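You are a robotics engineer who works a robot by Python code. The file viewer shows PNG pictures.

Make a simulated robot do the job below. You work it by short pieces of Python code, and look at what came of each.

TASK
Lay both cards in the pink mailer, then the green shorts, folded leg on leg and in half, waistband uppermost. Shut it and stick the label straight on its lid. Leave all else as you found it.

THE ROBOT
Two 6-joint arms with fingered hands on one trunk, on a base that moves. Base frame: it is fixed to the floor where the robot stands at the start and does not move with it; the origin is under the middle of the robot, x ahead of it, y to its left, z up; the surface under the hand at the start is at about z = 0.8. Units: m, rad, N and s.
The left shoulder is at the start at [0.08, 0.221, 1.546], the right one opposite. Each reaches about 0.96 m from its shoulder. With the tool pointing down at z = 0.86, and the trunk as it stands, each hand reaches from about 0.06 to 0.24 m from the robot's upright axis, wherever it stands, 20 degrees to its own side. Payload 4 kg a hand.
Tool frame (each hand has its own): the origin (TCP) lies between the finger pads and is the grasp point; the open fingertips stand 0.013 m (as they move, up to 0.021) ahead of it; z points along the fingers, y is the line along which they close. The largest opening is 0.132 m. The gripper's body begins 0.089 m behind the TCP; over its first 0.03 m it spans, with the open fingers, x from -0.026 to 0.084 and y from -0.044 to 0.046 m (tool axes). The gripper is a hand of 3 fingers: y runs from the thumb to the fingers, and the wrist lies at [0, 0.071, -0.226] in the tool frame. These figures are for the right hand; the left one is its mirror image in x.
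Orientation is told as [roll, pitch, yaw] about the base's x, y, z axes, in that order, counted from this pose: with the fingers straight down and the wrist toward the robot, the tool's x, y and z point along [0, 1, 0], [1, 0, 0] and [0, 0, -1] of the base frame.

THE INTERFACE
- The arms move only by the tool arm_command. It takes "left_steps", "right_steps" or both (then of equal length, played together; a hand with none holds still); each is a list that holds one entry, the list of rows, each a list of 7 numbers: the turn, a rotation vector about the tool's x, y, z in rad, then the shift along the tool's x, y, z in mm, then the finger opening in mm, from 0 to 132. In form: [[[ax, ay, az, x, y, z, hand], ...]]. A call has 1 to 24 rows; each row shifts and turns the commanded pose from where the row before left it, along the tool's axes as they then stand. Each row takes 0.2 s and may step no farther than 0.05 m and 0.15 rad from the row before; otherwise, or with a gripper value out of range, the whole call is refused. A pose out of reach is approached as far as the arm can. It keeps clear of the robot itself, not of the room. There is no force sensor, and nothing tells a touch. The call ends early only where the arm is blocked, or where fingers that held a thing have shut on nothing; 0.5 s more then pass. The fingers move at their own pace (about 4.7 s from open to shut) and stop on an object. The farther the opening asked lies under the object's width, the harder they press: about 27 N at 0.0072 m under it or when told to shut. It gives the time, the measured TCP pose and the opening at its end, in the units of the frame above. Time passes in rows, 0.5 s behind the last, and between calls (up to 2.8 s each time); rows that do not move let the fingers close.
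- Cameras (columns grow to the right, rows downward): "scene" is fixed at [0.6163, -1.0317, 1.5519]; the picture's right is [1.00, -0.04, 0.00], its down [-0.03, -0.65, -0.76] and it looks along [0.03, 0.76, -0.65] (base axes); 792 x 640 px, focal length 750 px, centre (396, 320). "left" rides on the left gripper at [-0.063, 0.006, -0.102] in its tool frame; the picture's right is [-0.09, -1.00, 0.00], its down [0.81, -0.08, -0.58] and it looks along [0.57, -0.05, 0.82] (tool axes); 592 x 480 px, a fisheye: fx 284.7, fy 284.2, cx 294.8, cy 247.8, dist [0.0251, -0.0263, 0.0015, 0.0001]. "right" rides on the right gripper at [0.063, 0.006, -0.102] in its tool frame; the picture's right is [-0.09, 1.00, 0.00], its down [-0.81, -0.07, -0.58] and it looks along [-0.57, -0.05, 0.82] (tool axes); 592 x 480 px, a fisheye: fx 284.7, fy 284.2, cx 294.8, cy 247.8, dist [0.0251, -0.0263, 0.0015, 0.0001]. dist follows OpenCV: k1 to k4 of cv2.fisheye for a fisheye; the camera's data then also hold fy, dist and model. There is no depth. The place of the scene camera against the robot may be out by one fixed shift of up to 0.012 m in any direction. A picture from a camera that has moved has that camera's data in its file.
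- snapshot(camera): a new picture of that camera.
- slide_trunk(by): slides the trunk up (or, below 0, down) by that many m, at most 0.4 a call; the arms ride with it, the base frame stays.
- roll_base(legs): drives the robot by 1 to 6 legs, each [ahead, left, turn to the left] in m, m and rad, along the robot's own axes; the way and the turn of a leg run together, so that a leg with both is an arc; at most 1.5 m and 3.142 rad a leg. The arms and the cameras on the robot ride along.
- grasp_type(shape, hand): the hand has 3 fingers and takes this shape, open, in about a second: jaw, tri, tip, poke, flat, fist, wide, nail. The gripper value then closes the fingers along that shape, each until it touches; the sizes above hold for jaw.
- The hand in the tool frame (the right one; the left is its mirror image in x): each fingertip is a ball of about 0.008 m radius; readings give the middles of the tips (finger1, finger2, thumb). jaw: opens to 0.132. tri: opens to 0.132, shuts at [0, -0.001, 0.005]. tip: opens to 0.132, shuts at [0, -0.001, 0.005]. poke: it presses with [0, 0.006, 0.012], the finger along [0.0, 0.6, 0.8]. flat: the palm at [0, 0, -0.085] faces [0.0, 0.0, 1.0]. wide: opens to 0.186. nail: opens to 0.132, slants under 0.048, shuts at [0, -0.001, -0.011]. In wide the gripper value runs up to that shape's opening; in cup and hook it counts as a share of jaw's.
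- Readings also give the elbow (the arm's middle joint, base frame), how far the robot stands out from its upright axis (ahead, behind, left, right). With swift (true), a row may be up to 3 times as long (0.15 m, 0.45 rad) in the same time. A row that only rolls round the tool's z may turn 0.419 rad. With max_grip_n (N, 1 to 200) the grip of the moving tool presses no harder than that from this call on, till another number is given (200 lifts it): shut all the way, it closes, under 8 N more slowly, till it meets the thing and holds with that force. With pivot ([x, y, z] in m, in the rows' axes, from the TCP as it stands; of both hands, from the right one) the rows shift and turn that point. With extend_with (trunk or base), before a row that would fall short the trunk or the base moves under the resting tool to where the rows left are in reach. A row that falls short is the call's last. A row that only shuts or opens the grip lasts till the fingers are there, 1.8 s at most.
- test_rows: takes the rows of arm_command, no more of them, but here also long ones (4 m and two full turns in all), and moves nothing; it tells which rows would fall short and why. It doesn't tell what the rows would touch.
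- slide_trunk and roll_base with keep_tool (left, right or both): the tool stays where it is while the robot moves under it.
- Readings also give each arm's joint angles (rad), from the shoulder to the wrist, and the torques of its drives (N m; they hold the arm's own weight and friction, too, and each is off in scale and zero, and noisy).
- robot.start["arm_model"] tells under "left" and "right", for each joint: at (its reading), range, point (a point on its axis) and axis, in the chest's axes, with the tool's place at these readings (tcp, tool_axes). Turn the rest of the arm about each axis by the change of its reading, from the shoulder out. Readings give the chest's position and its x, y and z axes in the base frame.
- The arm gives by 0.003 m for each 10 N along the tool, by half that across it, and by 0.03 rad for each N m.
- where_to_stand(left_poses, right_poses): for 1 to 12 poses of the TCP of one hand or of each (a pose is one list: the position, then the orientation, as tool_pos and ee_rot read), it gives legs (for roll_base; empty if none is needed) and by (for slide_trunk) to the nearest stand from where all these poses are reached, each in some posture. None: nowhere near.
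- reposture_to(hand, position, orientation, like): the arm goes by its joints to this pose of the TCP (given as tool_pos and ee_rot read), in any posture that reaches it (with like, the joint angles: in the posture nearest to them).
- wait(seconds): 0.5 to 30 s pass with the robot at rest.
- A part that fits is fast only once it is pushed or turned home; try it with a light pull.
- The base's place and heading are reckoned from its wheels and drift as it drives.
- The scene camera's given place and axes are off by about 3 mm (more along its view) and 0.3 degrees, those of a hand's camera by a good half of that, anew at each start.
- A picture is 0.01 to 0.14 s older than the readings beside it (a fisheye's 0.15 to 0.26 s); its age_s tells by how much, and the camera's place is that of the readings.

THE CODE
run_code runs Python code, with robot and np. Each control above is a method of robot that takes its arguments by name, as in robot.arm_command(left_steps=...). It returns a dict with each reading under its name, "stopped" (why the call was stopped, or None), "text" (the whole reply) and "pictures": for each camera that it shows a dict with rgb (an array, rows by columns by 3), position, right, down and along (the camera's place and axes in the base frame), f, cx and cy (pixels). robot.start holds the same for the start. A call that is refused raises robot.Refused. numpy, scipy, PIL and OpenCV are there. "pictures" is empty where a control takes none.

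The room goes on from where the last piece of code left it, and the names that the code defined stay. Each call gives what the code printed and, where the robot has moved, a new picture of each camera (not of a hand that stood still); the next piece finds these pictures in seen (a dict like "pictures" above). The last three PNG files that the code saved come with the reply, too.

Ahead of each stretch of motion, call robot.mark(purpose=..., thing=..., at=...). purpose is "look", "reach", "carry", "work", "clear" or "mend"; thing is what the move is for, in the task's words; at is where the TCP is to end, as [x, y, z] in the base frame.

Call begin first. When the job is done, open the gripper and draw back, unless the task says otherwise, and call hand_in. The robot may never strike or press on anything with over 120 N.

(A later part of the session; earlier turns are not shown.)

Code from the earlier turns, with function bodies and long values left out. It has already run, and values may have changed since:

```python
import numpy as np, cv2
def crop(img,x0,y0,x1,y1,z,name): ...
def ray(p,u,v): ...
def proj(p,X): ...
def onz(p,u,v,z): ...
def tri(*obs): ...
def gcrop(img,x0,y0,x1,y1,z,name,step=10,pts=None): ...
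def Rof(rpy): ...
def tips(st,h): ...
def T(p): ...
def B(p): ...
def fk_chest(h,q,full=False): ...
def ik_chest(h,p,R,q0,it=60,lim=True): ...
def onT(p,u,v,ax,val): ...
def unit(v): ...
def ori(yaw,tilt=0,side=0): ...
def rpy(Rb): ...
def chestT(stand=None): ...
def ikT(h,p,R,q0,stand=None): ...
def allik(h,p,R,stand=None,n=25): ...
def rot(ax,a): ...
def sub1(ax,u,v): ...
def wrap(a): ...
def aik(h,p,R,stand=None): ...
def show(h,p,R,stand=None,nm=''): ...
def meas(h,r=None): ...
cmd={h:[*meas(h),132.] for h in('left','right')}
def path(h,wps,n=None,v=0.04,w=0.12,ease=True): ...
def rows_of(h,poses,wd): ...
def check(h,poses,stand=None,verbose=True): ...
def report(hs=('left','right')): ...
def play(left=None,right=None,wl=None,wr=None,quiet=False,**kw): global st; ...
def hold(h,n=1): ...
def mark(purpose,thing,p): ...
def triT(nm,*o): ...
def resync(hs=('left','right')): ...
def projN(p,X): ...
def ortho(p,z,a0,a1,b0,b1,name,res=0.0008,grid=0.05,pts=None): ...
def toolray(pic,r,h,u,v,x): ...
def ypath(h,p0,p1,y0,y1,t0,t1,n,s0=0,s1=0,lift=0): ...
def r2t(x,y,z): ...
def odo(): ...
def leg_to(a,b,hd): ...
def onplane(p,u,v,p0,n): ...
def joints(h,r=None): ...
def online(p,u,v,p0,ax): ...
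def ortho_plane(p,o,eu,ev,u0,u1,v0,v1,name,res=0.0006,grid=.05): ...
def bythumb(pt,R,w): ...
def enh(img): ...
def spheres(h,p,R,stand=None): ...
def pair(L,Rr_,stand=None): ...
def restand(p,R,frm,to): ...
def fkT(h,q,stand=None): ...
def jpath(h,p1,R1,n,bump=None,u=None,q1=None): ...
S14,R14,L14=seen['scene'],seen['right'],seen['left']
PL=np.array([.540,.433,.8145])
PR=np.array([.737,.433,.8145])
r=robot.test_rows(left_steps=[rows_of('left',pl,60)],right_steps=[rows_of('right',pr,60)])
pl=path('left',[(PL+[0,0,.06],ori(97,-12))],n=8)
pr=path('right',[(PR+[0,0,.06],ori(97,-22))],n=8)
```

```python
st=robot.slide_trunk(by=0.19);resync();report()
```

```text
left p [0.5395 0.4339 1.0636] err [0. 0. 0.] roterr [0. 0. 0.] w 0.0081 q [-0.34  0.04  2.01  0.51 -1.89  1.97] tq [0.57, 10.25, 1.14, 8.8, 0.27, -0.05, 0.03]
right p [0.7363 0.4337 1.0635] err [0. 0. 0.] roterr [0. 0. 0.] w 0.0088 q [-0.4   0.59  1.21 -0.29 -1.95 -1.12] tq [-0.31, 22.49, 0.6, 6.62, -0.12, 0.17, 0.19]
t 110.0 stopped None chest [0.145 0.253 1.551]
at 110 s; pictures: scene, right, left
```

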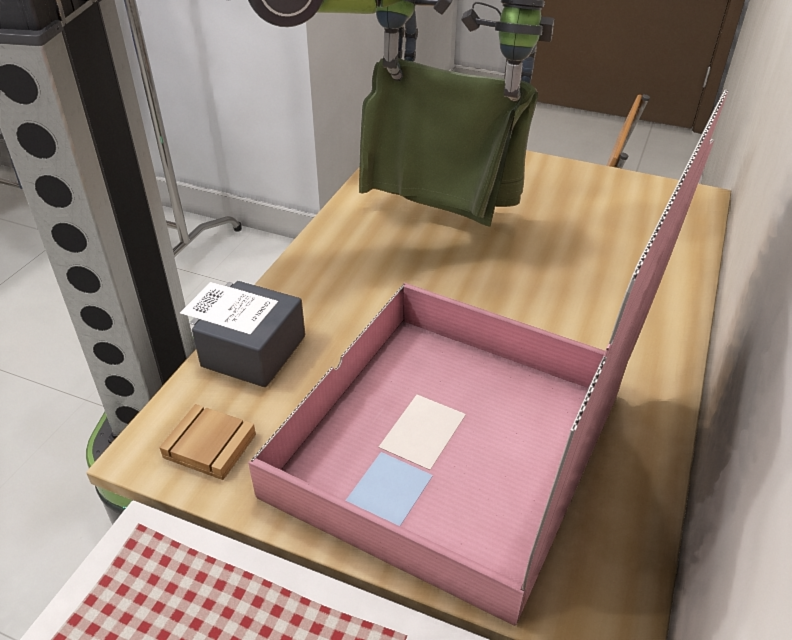

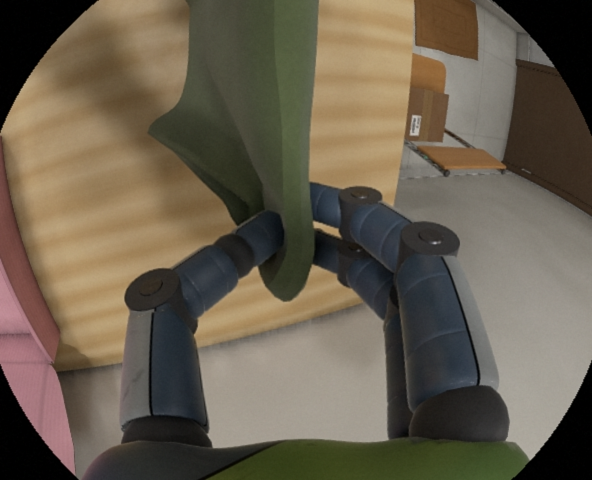

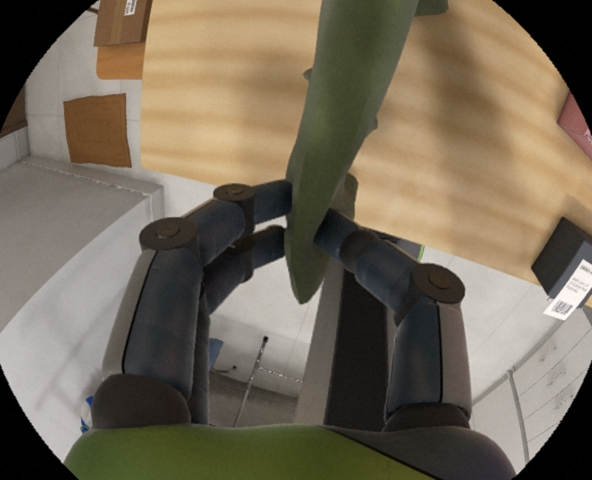

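```python
S15,R15,L15=seen['scene'],seen['right'],seen['left']
gcrop(enh(S15['rgb']),340,40,560,250,5,'a.png')
triT('hem inner corner',(S15,490,225),(R15,148,131))
for uv in[(360,193),(490,225),(520,205),(537,90),(375,68),(362,100)]: print(uv,onT(S15,*uv,1,.425))
triT('hem outer',(S15,361,193),(L15,352,176))
```

```text
hem inner corner [0.726  0.3589 0.847 ] [0.0116, 0.0116]
(360, 193) [0.4674 0.425  0.812 ]
(490, 225) [0.7215 0.425  0.8052]
(520, 205) [0.7705 0.425  0.8586]
(537, 90) [0.7743 0.425  1.0655]
(375, 68) [0.503  0.425  1.0575]
(362, 100) [0.4776 0.425  0.9975]
hem outer [0.4874 0.3985 0.8295] [0.0051, 0.0051]
at 110 s; pictures: a.png
```

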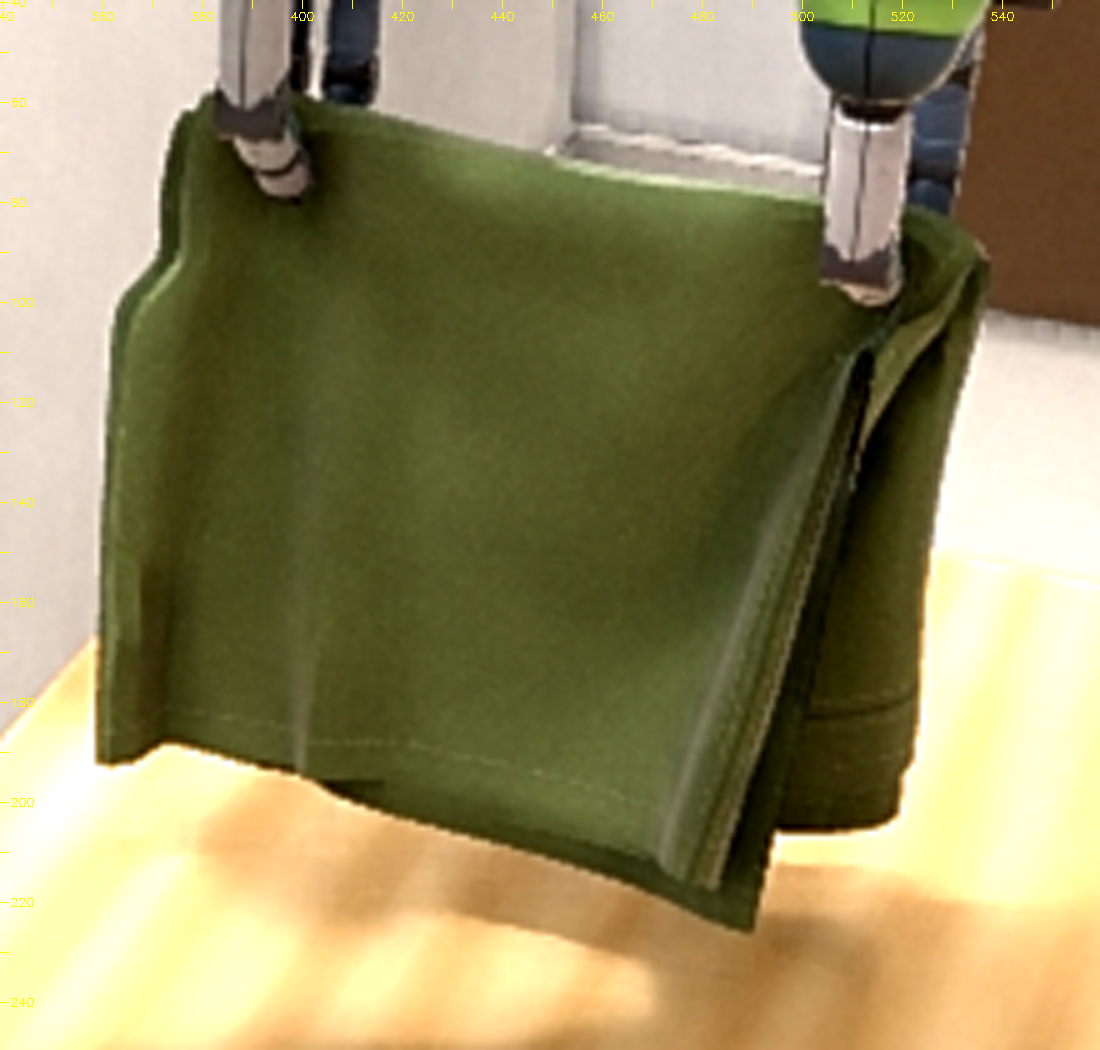

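```python
SD=(.13,.02,-6.3)
def two(mid,ang,sep=.197):
    d=np.array([np.cos(np.radians(ang)),np.sin(np.radians(ang)),0])*sep/2
    return np.array(mid)-d,np.array(mid)+d   # left, right ; ang = heading of left->right
a0,b0,h0=odo();m0=(cmd['left'][0]+cmd['right'][0])/2
m1=np.array([a0,b0,1.125])+rot([0,0,1],np.radians(h0))@[.62,-.02,0]
n=20;sp=np.ones(n);sp[[0,-1]]=.35;sp[[1,-2]]=.75;U=np.cumsum(sp)/sp.sum();pl=[];pr=[]
for x in U:
    l,r_=two(m0+(m1-m0)*x,(h0-90)*x);k=x**.85
    pl.append((l,ori(97+(h0-97)*x,-12-42*k)));pr.append((r_,ori(97+(h0-97)*x,-22-32*k)))
check('left',pl);check('right',pr);print(min(pair(a,b)[0] for a,b in zip(pl,pr)),m1)
r=robot.test_rows(left_steps=[rows_of('left',pl,0)],right_steps=[rows_of('right',pr,0)]);print(r['text'][:300])
if 'fall short' not in r['text']:
    mark('carry','green shorts',(.72,-.17,.84))
    play(left=pl,right=pr,wl=0,wr=0)
    if not st['stopped']:
        st=robot.roll_base(legs=[leg_to(*SD)]);print(odo(),st['stopped']);resync();report()
```

```text
left n 20 min margin -0.10 maxD 0.484 min elbow z 1.18 max dq 0.10 j6 range -2.11 -1.83 end [-0.35  0.17  1.88 -0.09 -1.83  0.32]
right n 20 min margin 0.01 maxD 0.633 min elbow z 1.19 max dq 0.09 j6 range -1.99 -1.83 end [-0.25  0.14  1.92 -0.06 -1.83  0.23]
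0.017000000000000008 [0.7433 0.3905 1.125 ]
left hand would fall short: row 4, 5, 6, 7, 8, 10 (row 4: joint 5 at its end (1 is at the shoulder); short by 0.005 m and 0.035 rad; another posture of the arm reaches the last pose; with extend_with the robot looks for a place from which the rows are in reach)
left fingertips at the last pose, as n
at 114 s; pictures: scene
```

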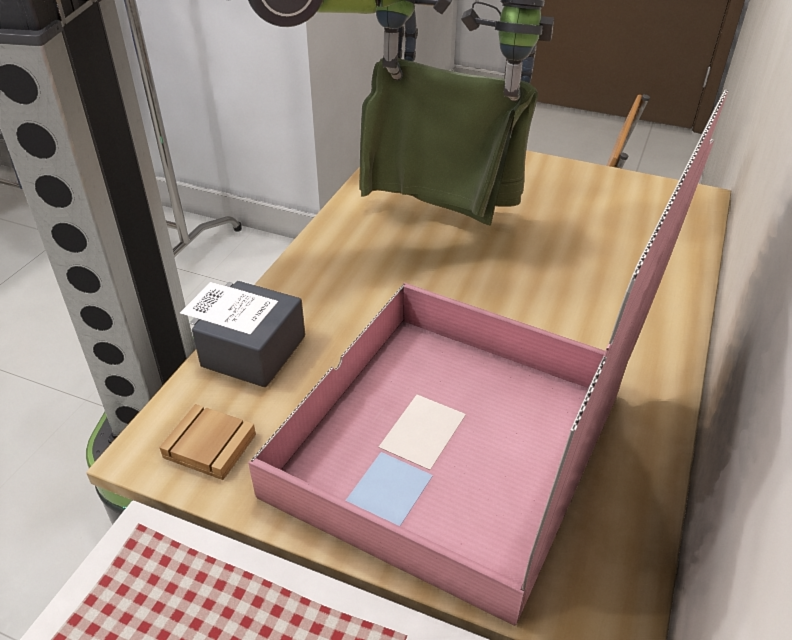

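```python
pl=[];pr=[]
for x in U:
    m=m0+(m1-m0)*np.array([x,x,x*x]);l,r_=two(m,(h0-90)*x);k=1-(1-x)**2.2
    pl.append((l,ori(97+(h0-97)*x,-12-42*k)));pr.append((r_,ori(97+(h0-97)*x,-22-32*k)))
check('left',pl);check('right',pr);print(min(pair(a,b)[0] for a,b in zip(pl,pr)),max(np.linalg.norm(r[:3]) for r in rows_of('left',pl,0)))
r=robot.test_rows(left_steps=[rows_of('left',pl,0)],right_steps=[rows_of('right',pr,0)]);print(r['text'][:300])
if 'fall short' not in r['text']:
    mark('carry','green shorts',(.72,-.17,.84))
    play(left=pl,right=pr,wl=0,wr=0)
    if not st['stopped']:
        st=robot.roll_base(legs=[leg_to(*SD)]);print(odo(),st['stopped']);resync();report()
```

```text
left n 20 min margin -0.01 maxD 0.484 min elbow z 1.18 max dq 0.10 j6 range -2.02 -1.83 end [-0.35  0.17  1.88 -0.09 -1.83  0.32]
right n 20 min margin 0.07 maxD 0.633 min elbow z 1.18 max dq 0.09 j6 range -1.94 -1.77 end [-0.25  0.14  1.92 -0.06 -1.83  0.23]
0.017000000000000008 0.11171625392778065
every row is in reach
left fingertips at the last pose, as now bent (base frame): [[0.862, 0.123, 1.129], [0.867, 0.146, 1.13], [0.85, 0.137, 1.112]]
right fingertips at the last pose, as now bent (base frame): [[0.832, -0.047, 1.13], [0.827, -0.071, 1.129], [0.816, -0.056, 1.115]]
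left p [0.7183 0.4843 1.1251] err [ 0.5 -1.3  0.1] roterr [0.005 0.002 0.   ] w 0.0078 q [-0.35  0.17  1.9  -0.09 -1.84  0.32] tq [1.67, 14.25, 1.16, 9.8, -0.64, 0.5, 0.02]
right p [0.7688 0.2947 1.1257] err [ 0.1 -0.6  0.7] roterr [0.    0.001 0.003] w 0.0086 q [-0.25  0.14  1.94 -0.06 -1.84  0.23] tq [0.09, 14.51, 0.91, 6.21, -0.48, 0.35, 0.27]
t 118.1 stopped None chest [0.145 0.252 1.551]
(np.float64(0.12901695595932003), np.float64(0.022646745350952374), np.float64(-7.142932306839186)) None
left p [0.7516 0.0202 1.126 ] err [0. 0. 0.] roterr [0. 0. 0.] w 0.0078 q [-0.35  0.17  1.9  -0.09 -1.83  0.32] tq [1.67, 14.26, 1.13, 9.22, -0.73, 0.61, 0.09]
right p [ 0.7273 -0.1744  1.1259] err [0. 0. 0.] roterr [0. 0. 0.] w 0.0083 q [-0.25  0.14  1.94 -0.06 -1.84  0.23] tq [0.46, 13.88, 0.59, 6.43, -0.34, 0.56, 0.21]
t 120.9 stopped None chest [0.133 0.018 1.551]
at 121 s; pictures: scene, right, left
```

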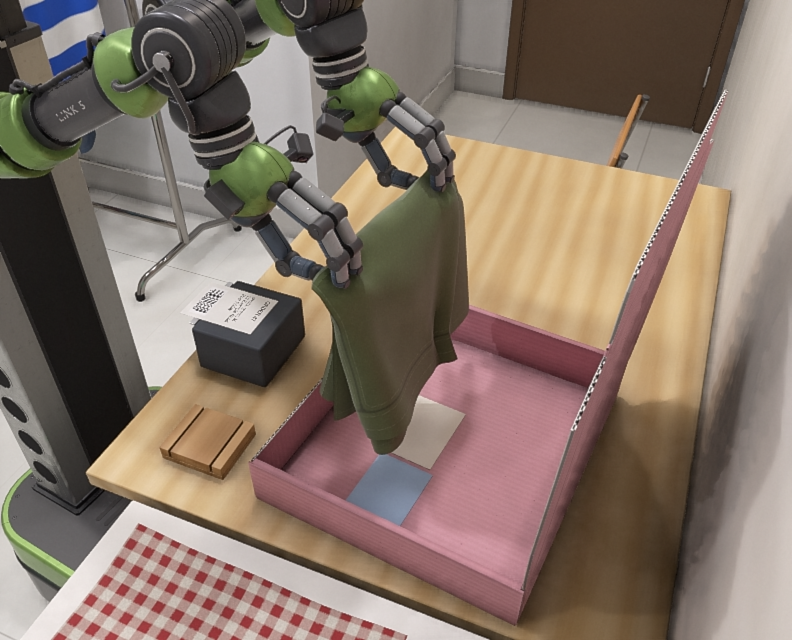

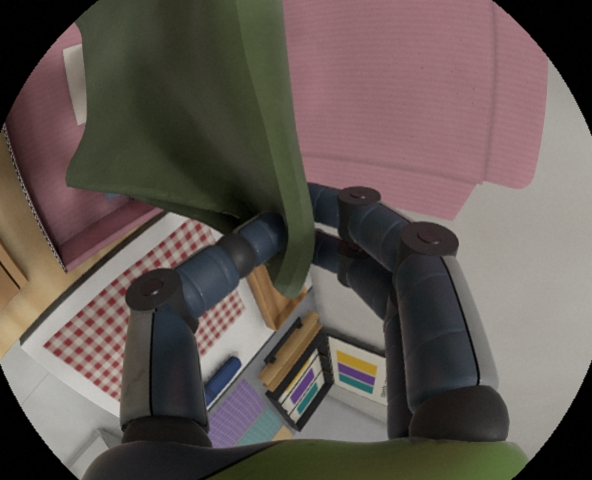

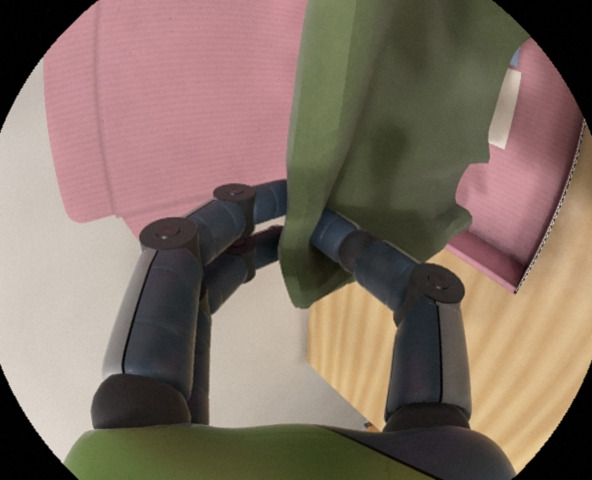

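```python
S16,R16,L16=seen['scene'],seen['right'],seen['left'];st16=st
gcrop(S16['rgb'],290,160,500,470,3.5,'a.png',pts=[proj(S16,t) for h in('left','right') for t in tips(st,h)])
gcrop(R16['rgb'],0,0,592,320,2,'b.png',step=20);gcrop(L16['rgb'],0,0,592,320,2,'c.png',step=20)
print('front right',onT(R16,66,273,2,.868),'front left',onT(L16,515,293,2,.868),'table far-left',onT(L16,306,362,2,.8))
print('scene box',[onT(S16,*uv,2,.868) for uv in [(251,461),(524,591)]])
triT('cream c1',(R16,63,49),(L16,508,68));triT('cream c2',(R16,77,124),(L16,521,72))
```

```text
front right [ 0.6325 -0.2364  0.868 ] front left [0.6749 0.1369 0.868 ] table far-left [1.1086 0.736  0.8   ]
scene box [array([ 0.6338, -0.2358,  0.868 ]), array([ 0.9646, -0.2727,  0.868 ])]
cream c1 [ 0.6987 -0.0621  1.0393] [0.0045, 0.0045]
cream c2 [ 0.7366 -0.107   0.8228] [0.0021, 0.0021]
at 121 s; pictures: a.png, b.png, c.png
```

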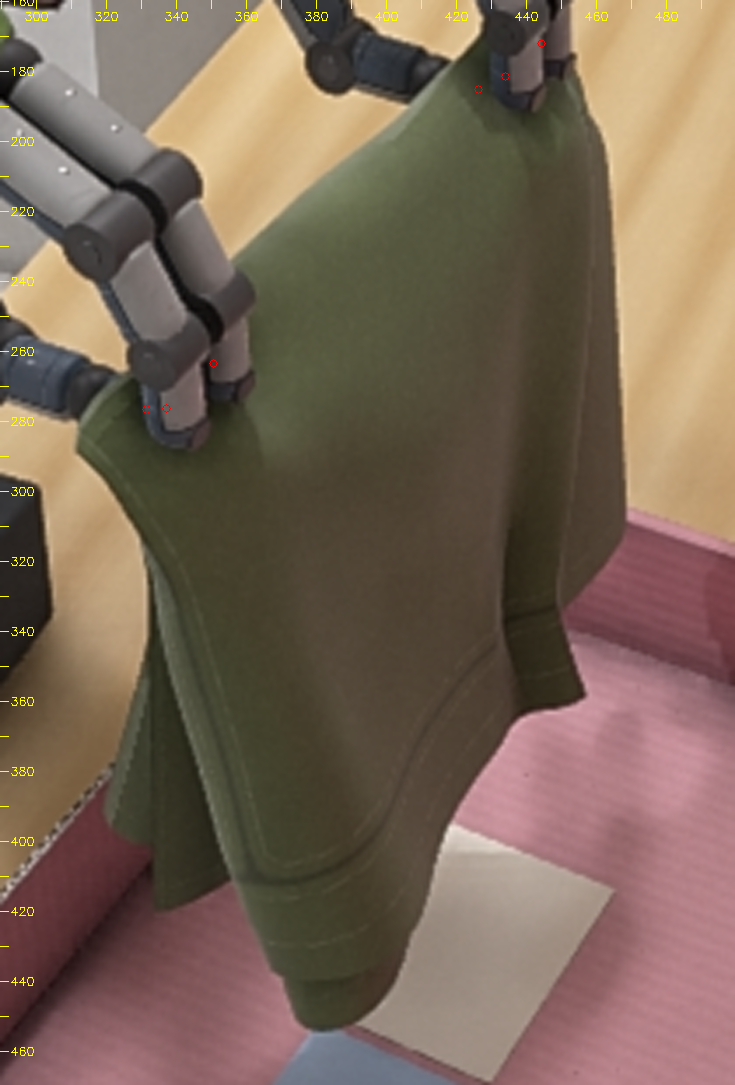

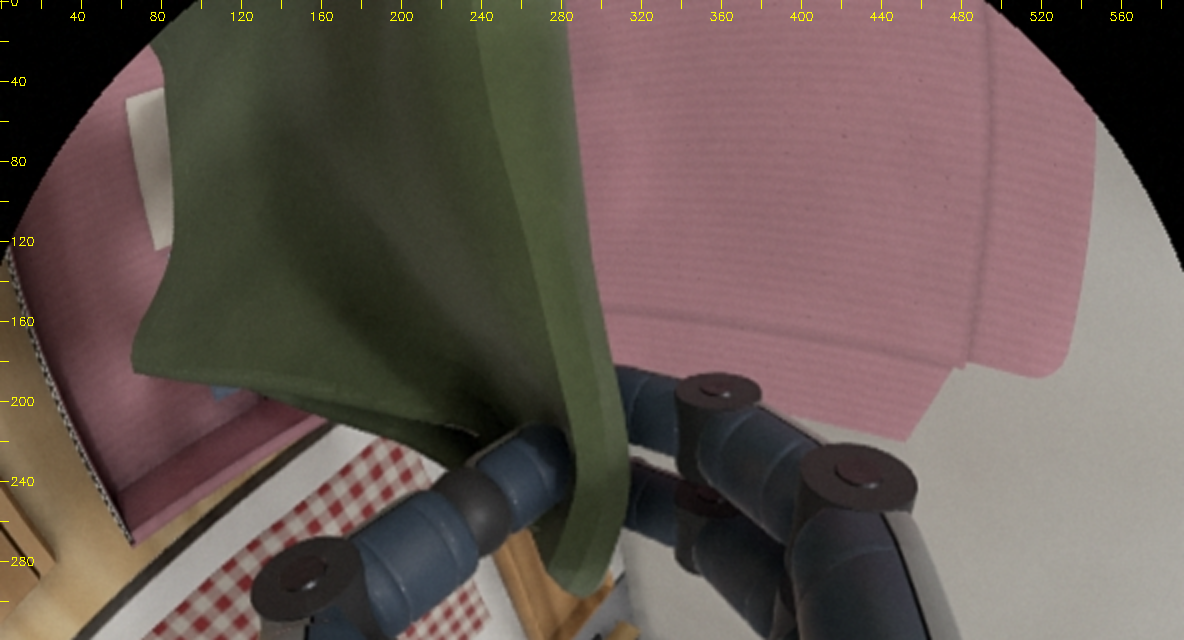

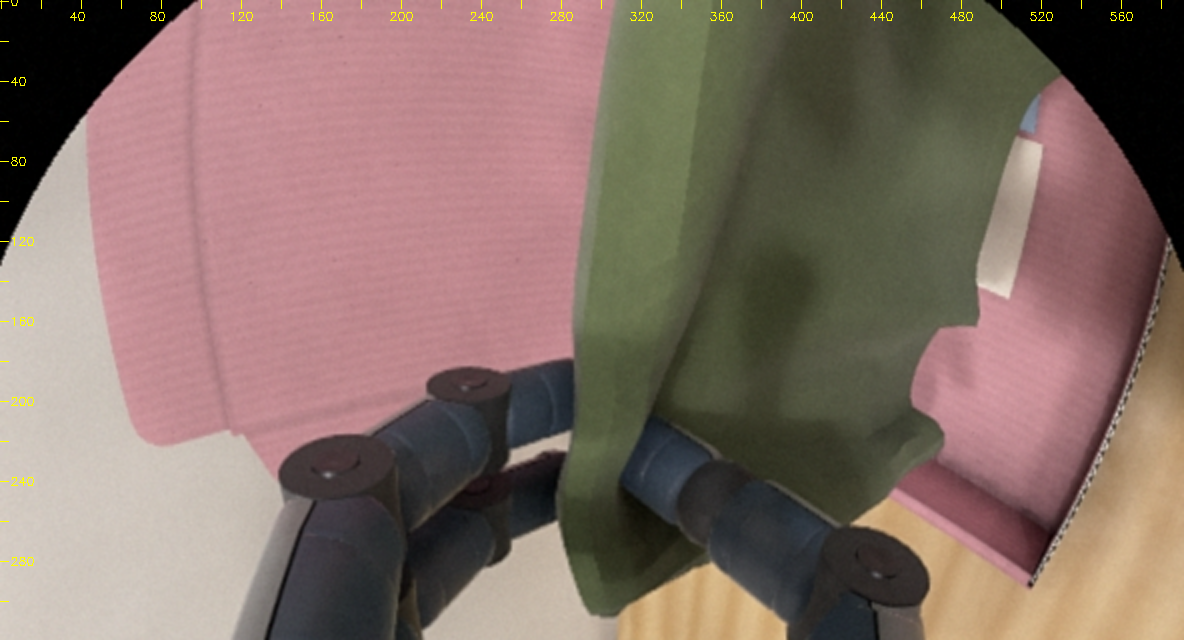

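```python
BO=np.array([.6537,-.0498,0]);BY=-6.45
def bxT(x,y,z): return BO+rot([0,0,1],np.radians(BY))@[x,y,z]
def Tbx(p): return rot([0,0,1],-np.radians(BY))@(np.asarray(p)-BO)
def both(wps,n,y=-.022,sep=.197):
    return (path('left',[(bxT(x,y+sep/2,z),ori(BY,t)) for x,z,t in wps],n=n),path('right',[(bxT(x,y-sep/2,z),ori(BY,t)) for x,z,t in wps],n=n))
def go2(pl,pr,wl,wr,**kw):
    check('left',pl);check('right',pr);print('clear',round(min(pair(a,b)[0] for a,b in zip(pl,pr)),3))
    r=robot.test_rows(left_steps=[rows_of('left',pl,wl)],right_steps=[rows_of('right',pr,wr)])
    if 'fall short' in r['text']: print(r['text'][:600]);return False
    play(left=pl,right=pr,wl=wl,wr=wr,**kw);return not st['stopped']
pl,pr=both([(.22,1.105,-44),(.277,1.065,-35),(.285,1.04,-32)],15)
go2(pl,pr,0,0)
```

```text
left n 15 min margin 0.17 maxD 0.746 min elbow z 1.19 max dq 0.38 j6 range -1.84 -1.41 end [-0.21  1.08  0.21  0.03 -1.43  0.22]
right n 15 min margin 0.16 maxD 0.739 min elbow z 1.19 max dq 0.37 j6 range -1.85 -1.42 end [-0.14  1.08  0.21  0.02 -1.43  0.13]
clear 0.016
left hand would fall short: row 13, 14, 15 (row 13: the arm is stretched; short by 0.003 m and 0.0 rad; the last pose is in reach with the trunk moved by -0.1 m; with extend_with the robot looks for a place from which the rows are in reach)
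right hand would fall short: row 14, 15 (row 14: the arm is stretched; short by 0.01 m and 0.017 rad; the last pose is in reach with the trunk moved by -0.05 m; with extend_with the robot looks for a place from which the rows are in reach)
left fingertips at the last pose, as now bent (base frame): [[0.857, -0.418, 1.039], [0.869, -0.397, 1.039], [0.847, -0
at 123 s; pictures: scene
```

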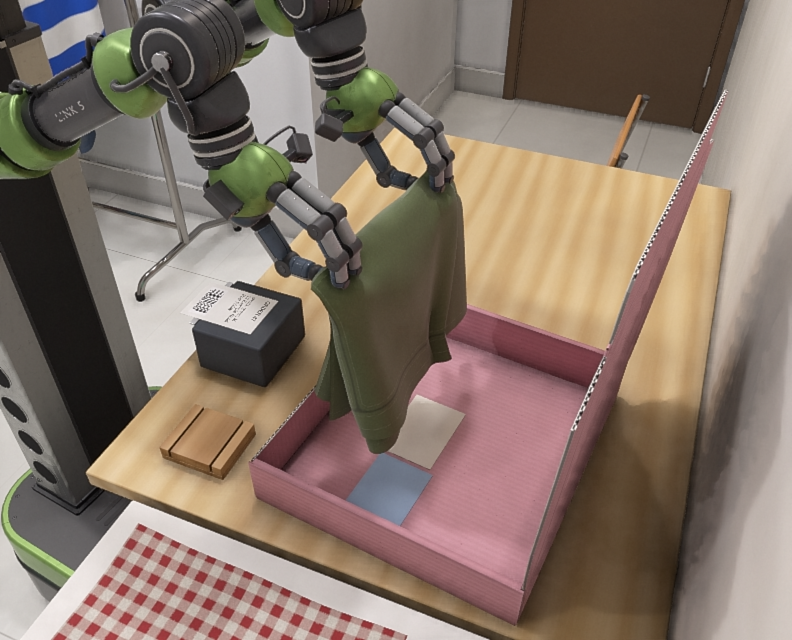

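```python
pl,pr=both([(.22,1.105,-49),(.275,1.065,-47),(.283,1.04,-47)],16)
go2(pl,pr,0,0)
```

```text
left n 16 min margin 0.18 maxD 0.702 min elbow z 1.19 max dq 0.12 j6 range -1.83 -1.35 end [-0.24  0.8   0.67 -0.03 -1.35  0.25]
right n 16 min margin 0.17 maxD 0.695 min elbow z 1.19 max dq 0.11 j6 range -1.83 -1.39 end [-0.16  0.76  0.75 -0.02 -1.39  0.15]
clear 0.016
left p [ 0.9448 -0.0031  1.0391] err [ 1.3  2.5 -0.9] roterr [ 0.     0.002 -0.007] w 0.0078 q [-0.24  0.77  0.73 -0.03 -1.38  0.26] tq [2.26, 24.85, 1.02, 9.14, -0.64, 0.51, 0.1]
right p [ 0.9228 -0.1985  1.0398] err [ 1.4  2.8 -0.2] roterr [-0.004  0.    -0.002] w 0.0083 q [-0.16  0.73  0.81 -0.02 -1.41  0.15] tq [1.34, 24.39, 0.93, 6.47, -0.54, 0.37, 0.26]
t 127.0 stopped None chest [0.136 0.021 1.551]
at 127 s; pictures: scene, right, left
```

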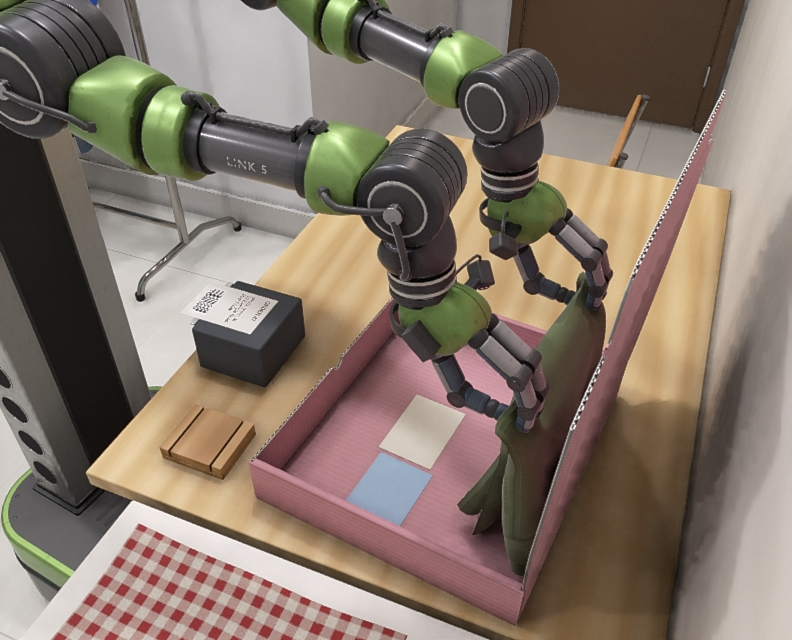

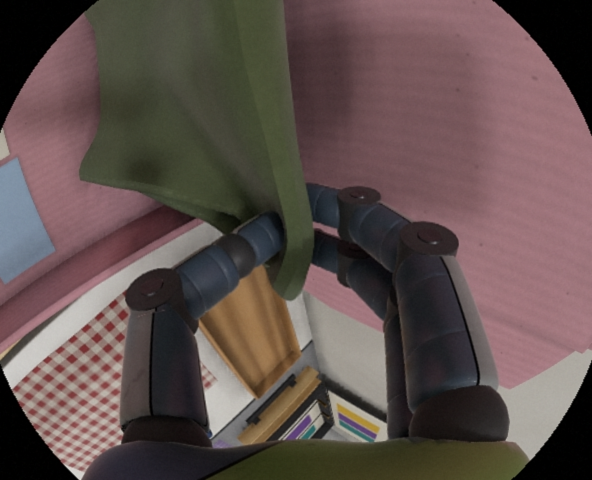

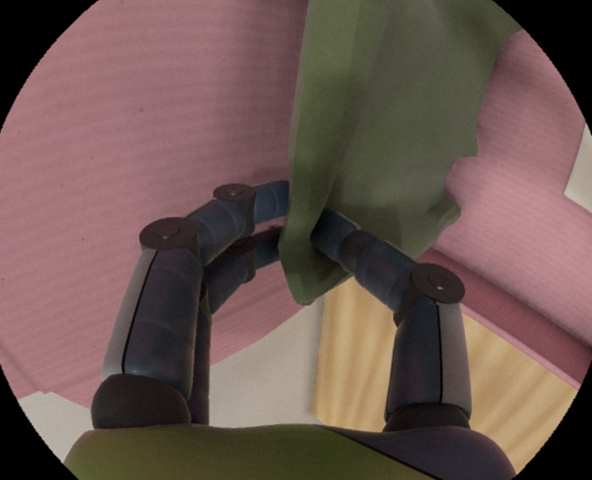

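```python
S17,R17,L17=seen['scene'],seen['right'],seen['left']
gcrop(enh(S17['rgb'])*0.9,430,380,600,600,5,'a.png')
for nm,o in[('hem flare',((S17,458,507),(R17,80,179))),('hem flare2',((S17,466,517),(R17,80,179))),('hem inner leg',((S17,474,535),(R17,80,179)))]:
    X,e=tri(*o);print(nm,Tbx(T(X)),e)
for z in(.81,.82,.83):print(z,Tbx(onT(S17,474,535,2,z)),Tbx(onT(S17,520,575,2,z)),Tbx(onT(L17,460,212,2,z)),Tbx(onT(L17,478,155,2,z)),Tbx(onT(R17,80,179,2,z)))
```

```text
hem flare [ 0.2254 -0.1037  0.8295] [0.0001, 0.0001]
hem flare2 [ 0.2309 -0.1043  0.816 ] [0.0053, 0.0053]
hem inner leg [ 0.2377 -0.107   0.7901] [0.0112, 0.0112]
0.81 [ 0.2526 -0.1161  0.81  ] [ 0.3169 -0.1375  0.81  ] [0.2634 0.1213 0.81  ] [0.2655 0.056  0.81  ] [ 0.2262 -0.107   0.81  ]
0.82 [ 0.2547 -0.1224  0.82  ] [ 0.3182 -0.1435  0.82  ] [0.2618 0.1178 0.82  ] [0.2638 0.0547 0.82  ] [ 0.2257 -0.1054  0.82  ]
0.83 [ 0.2568 -0.1287  0.83  ] [ 0.3194 -0.1495  0.83  ] [0.2601 0.1143 0.83  ] [0.2621 0.0533 0.83  ] [ 0.2253 -0.1037  0.83  ]
at 127 s; pictures: a.png
```

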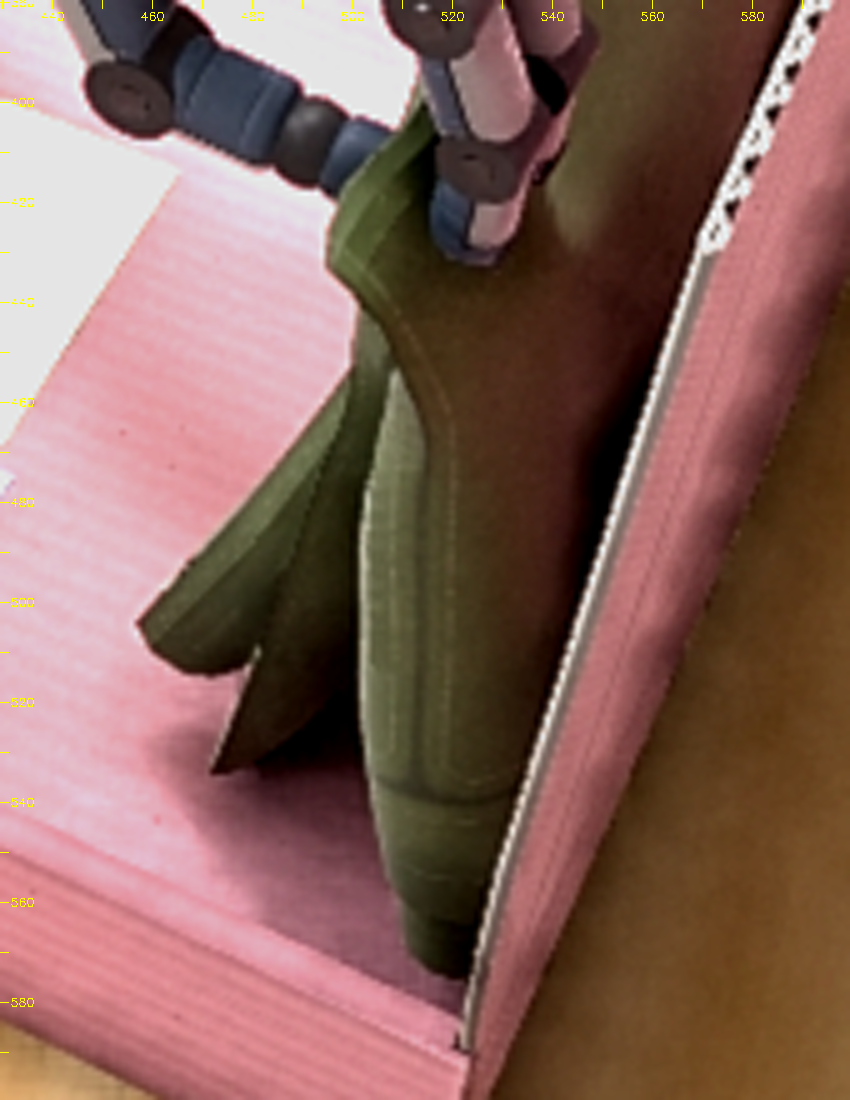

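```python
pl,pr=both([(.279,1.018,-47),(.255,1.004,-47),(.215,.988,-47)],9)
go2(pl,pr,0,0)
S18=robot.snapshot(camera='scene')['pictures']['scene']
gcrop(enh(S18['rgb'])*0.9,400,380,600,600,5,'a.png')
```

```text
left n 9 min margin 0.59 maxD 0.706 min elbow z 1.25 max dq 0.08 j6 range -1.4 -1.29 end [-0.27  0.54  0.98 -0.03 -1.4   0.28]
right n 9 min margin 0.58 maxD 0.698 min elbow z 1.24 max dq 0.07 j6 range -1.43 -1.33 end [-0.17  0.5   1.05 -0.02 -1.43  0.16]
clear 0.017
left p [0.8767 0.004  0.9881] err [0.7 1.9 0.1] roterr [ 0.     0.002 -0.007] w 0.0078 q [-0.27  0.53  1.   -0.03 -1.41  0.29] tq [1.38, 19.82, 1.11, 9.47, -0.61, 0.41, 0.11]
right p [ 0.8547 -0.1912  0.9883] err [0.9 2.5 0.3] roterr [-0.004  0.    -0.002] w 0.0083 q [-0.18  0.49  1.06 -0.02 -1.43  0.17] tq [0.42, 19.88, 0.68, 6.68, -0.39, 0.28, 0.35]
t 129.8 stopped None chest [0.135 0.021 1.551]
at 130 s; pictures: scene, right, left, a.png
```

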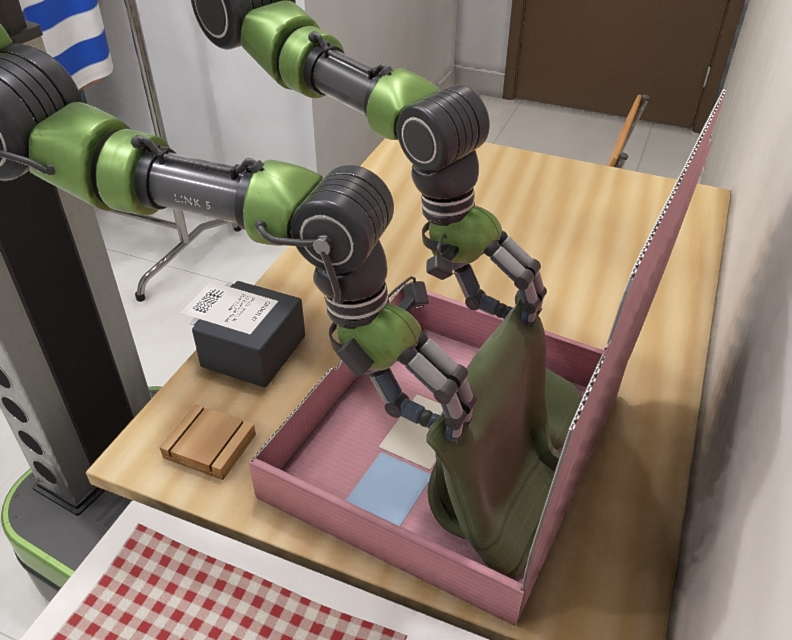

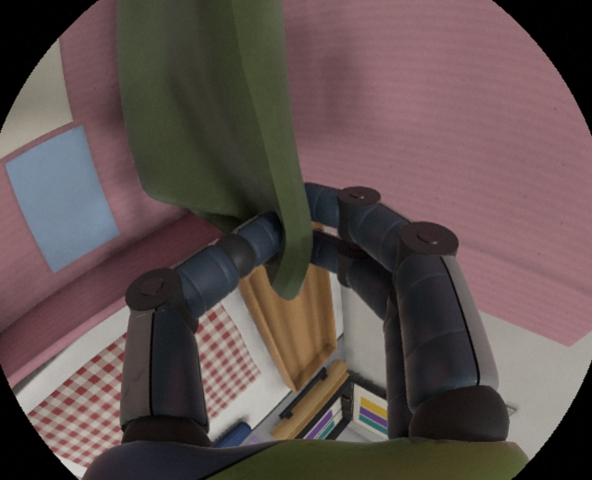

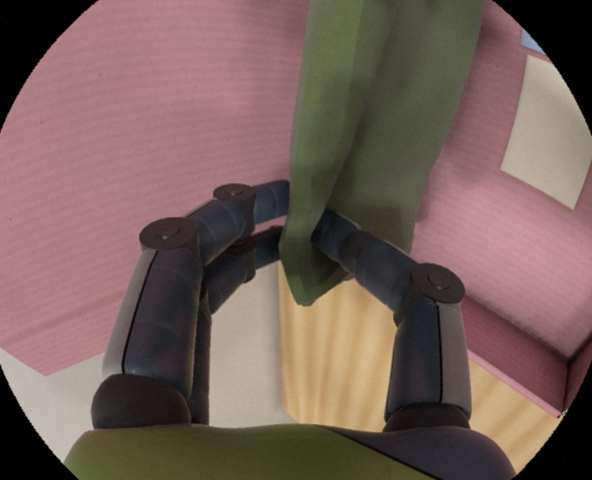

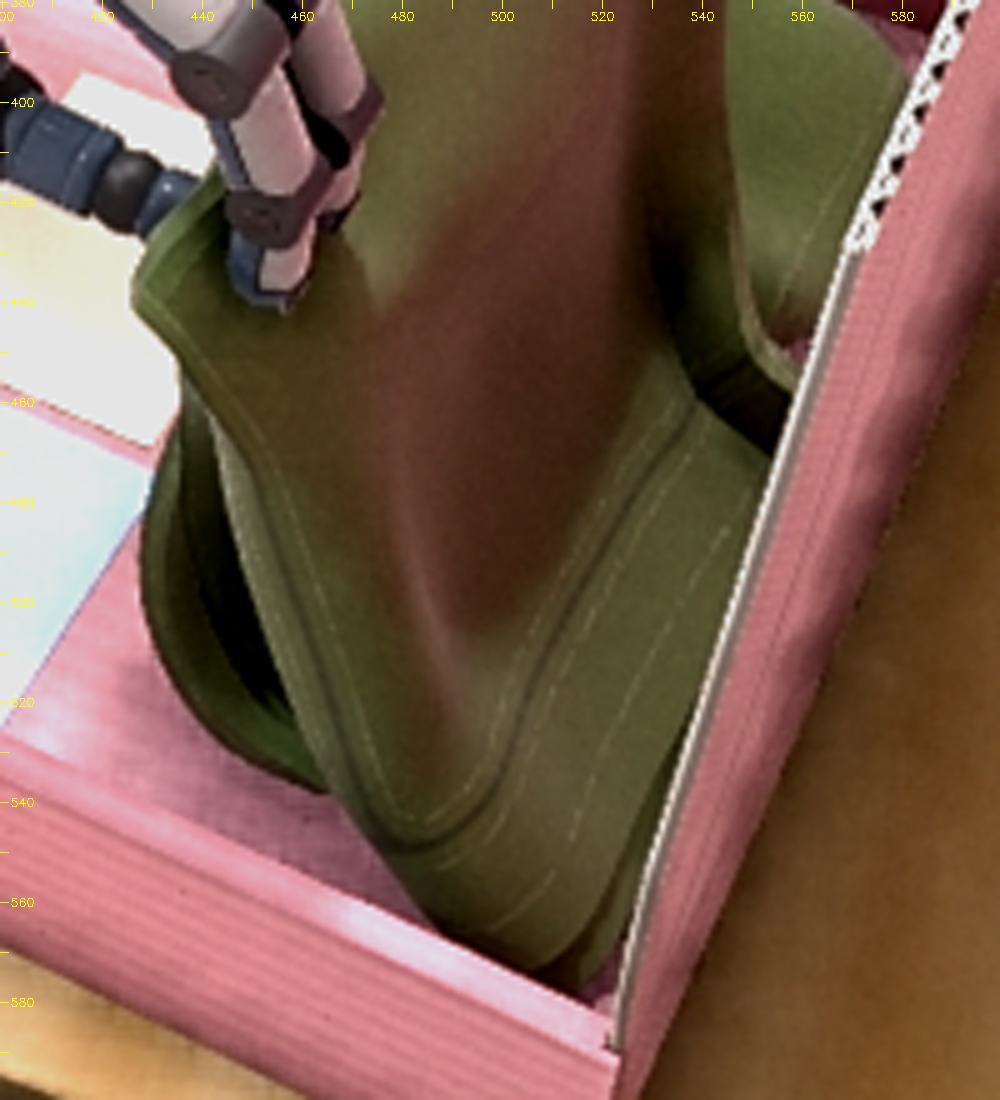

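```python
pl,pr=both([(.145,.92,-38),(.095,.868,-26),(.08,.843,-20)],13)
go2(pl,pr,0,0)
```

```text
left n 13 min margin 0.43 maxD 0.715 min elbow z 1.23 max dq 0.12 j6 range -1.5 -1.41 end [-0.28  0.63  0.46  0.1  -1.43  0.26]
right n 13 min margin 0.47 maxD 0.707 min elbow z 1.22 max dq 0.10 j6 range -1.54 -1.43 end [-0.18  0.55  0.61  0.06 -1.5   0.16]
clear 0.017
left p [0.7429 0.0189 0.8418] err [ 1.1  1.7 -1.2] roterr [ 0.002  0.004 -0.006] w 0.0081 q [-0.28  0.61  0.5   0.1  -1.44  0.27] tq [1.46, 19.52, 1.14, 6.77, -0.34, -0.15, 0.06]
right p [ 0.7206 -0.1763  0.8431] err [1.  2.3 0.1] roterr [ 0.     0.003 -0.003] w 0.0083 q [-0.18  0.54  0.64  0.06 -1.52  0.16] tq [-0.2, 18.83, 0.25, 4.42, -0.23, -0.43, 0.28]
t 133.3 stopped None chest [0.135 0.021 1.551]
at 133 s; pictures: scene, right, left
```

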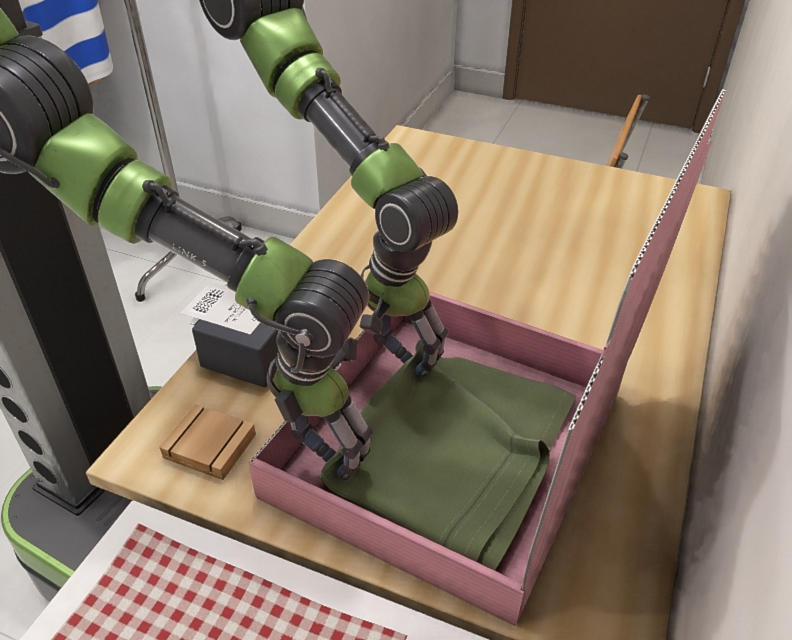

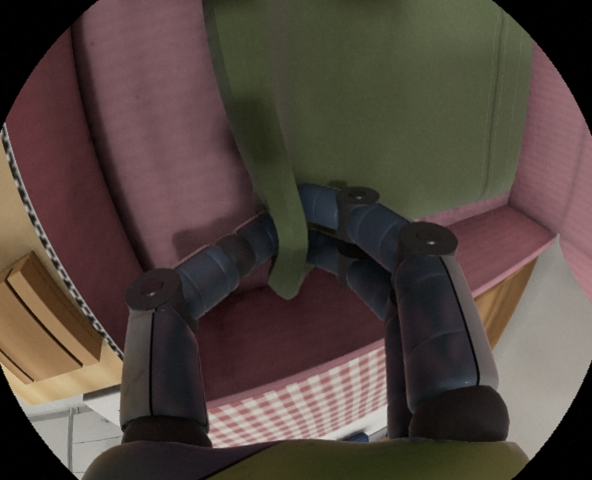

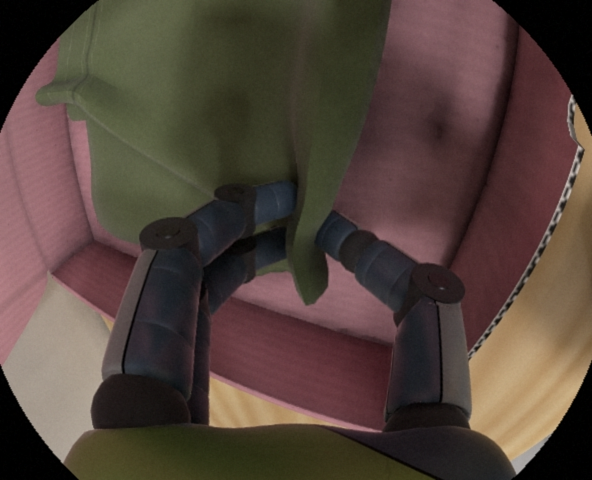

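```python
mark('clear','green shorts',bxT(.08,-.12,.95))
play(left=hold('left',1),right=hold('right',1),wl=32,wr=32)
pl,pr=both([(.077,.875,-25),(.085,.95,-42)],9)
go2(pl,pr,32,32)
```

```text
left p [0.7426 0.0186 0.8435] err [0.8 1.4 0.5] roterr [ 0.002  0.003 -0.004] w 0.032 q [-0.28  0.61  0.52  0.1  -1.46  0.27] tq [0.27, 19.27, 1.09, 7.83, -0.01, -0.1, -0.07]
right p [ 0.7204 -0.1763  0.8427] err [ 0.7  2.3 -0.3] roterr [ 0.002  0.003 -0.003] w 0.0265 q [-0.18  0.54  0.64  0.06 -1.52  0.16] tq [-1.12, 19.23, 0.54, 4.93, 0.16, -0.19, 0.02]
t 135.6 stopped None chest [0.134 0.021 1.551]
left n 9 min margin 0.39 maxD 0.708 min elbow z 1.19 max dq 0.19 j6 range -1.62 -1.48 end [-0.34  0.21  1.39 -0.01 -1.57  0.35]
right n 9 min margin 0.37 maxD 0.699 min elbow z 1.19 max dq 0.16 j6 range -1.64 -1.54 end [-0.21  0.17  1.44 -0.01 -1.58  0.2 ]
clear 0.017
left p [0.7472 0.0189 0.95  ] err [0.5 2.2 0. ] roterr [ 0.003  0.004 -0.002] w 0.032 q [-0.33  0.21  1.4  -0.01 -1.58  0.35] tq [0.61, 14.74, 1.16, 8.89, -0.11, 0.42, -0.09]
right p [ 0.7249 -0.1766  0.9497] err [ 0.3  2.5 -0.3] roterr [-0.003  0.001 -0.004] w 0.0312 q [-0.22  0.17  1.45 -0.01 -1.58  0.2 ] tq [-0.73, 14.33, 0.44, 5.76, 0.03, 0.19, -0.02]
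t 138.6 stopped None chest [0.133 0.021 1.551]
at 139 s; pictures: scene, right, left
```

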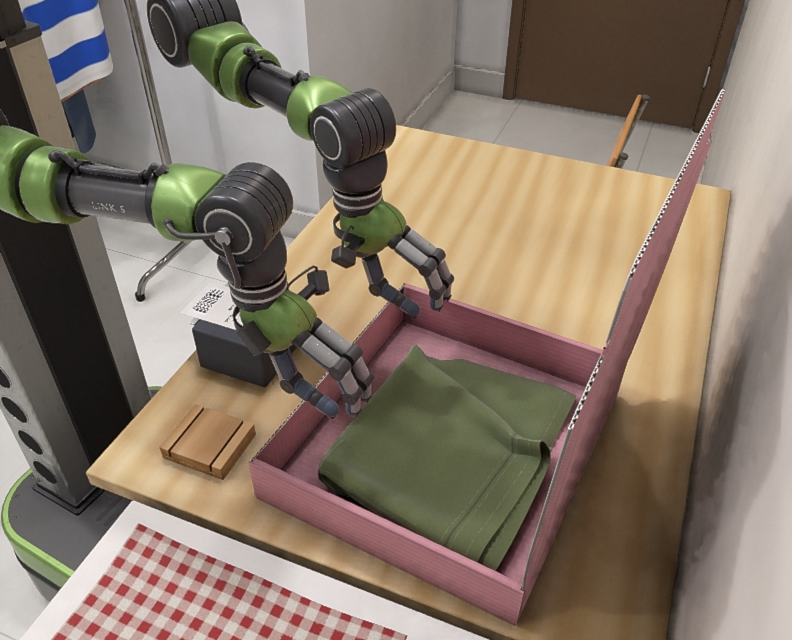

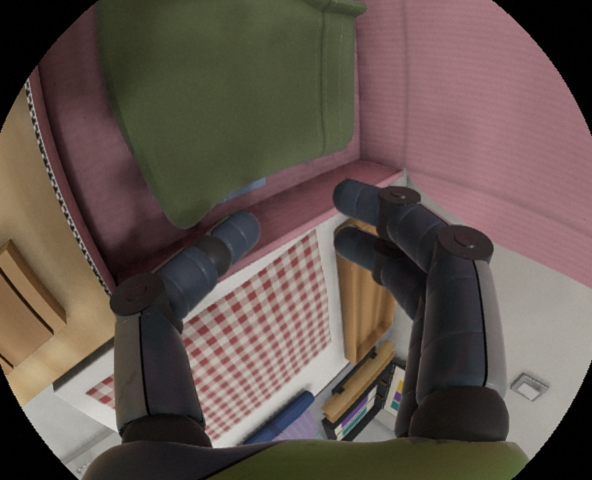

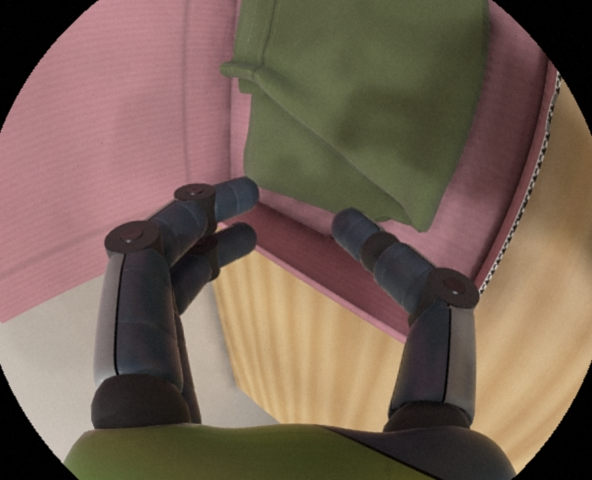

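```python
S19,R19,L19=seen['scene'],seen['right'],seen['left']
def triB(nm,*o):
    X,e=tri(*o);print(nm,Tbx(T(X)).round(4),e);return Tbx(T(X))
gcrop(S19['rgb'],300,270,620,600,3.3,'a.png',step=20)
triB('curl tip',(R19,366,9),(L19,221,69),(S19,549,448))
triB('fold left',(L19,426,232),(S19,416,347));triB('fold right',(R19,184,228),(S19,319,478))
triB('hinge right',(R19,406,172),(S19,524,590))
ua=rot([0,0,1],np.radians(BY))@[1,0,0];ub=rot([0,0,1],np.radians(BY))@[0,1,0]
triB('right wing top outer',(R16,453,219),(R17,509,388),(S16,573,430))
triB('right wing top inner',(R16,477,183),(R17,574,351))
triB('left wing top outer',(L18 if 'L18' in dir() else L17,0,0),(L16,0,0)) if False else None
ortho_plane(R16,bxT(.335,0,0),-ub,(0,0,1),-.05,.28,.85,1.3,'b.png',res=.0005,grid=.02)
ortho_plane(L16,bxT(.335,0,0),-ub,(0,0,1),-.28,.05,.85,1.3,'c.png',res=.0005,grid=.02)
print('scene front corners',Tbx(onT(S19,251,461,2,.868)),Tbx(onT(S19,403,284,2,.868)),Tbx(onT(S19,524,591,2,.868)))
```

```text
curl tip [0.2902 0.0138 0.8484] [0.0011, 0.0013, 0.0013]
fold left [0.0562 0.1149 0.8245] [0.0003, 0.0003]
fold right [ 0.0691 -0.1524  0.8398] [0.0002, 0.0002]
hinge right [ 0.3356 -0.1847  0.8721] [0.0033, 0.0033]
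right wing top outer [ 0.3529 -0.2342  1.1711] [0.0041, 0.0021, 0.0031]
right wing top inner [ 0.3486 -0.1736  1.1926] [0.0017, 0.0017]
scene front corners [ 0.0011 -0.1871  0.868 ] [-0.0028  0.1848  0.868 ] [ 0.334  -0.1865  0.868 ]
at 139 s; pictures: a.png, b.png, c.png
```

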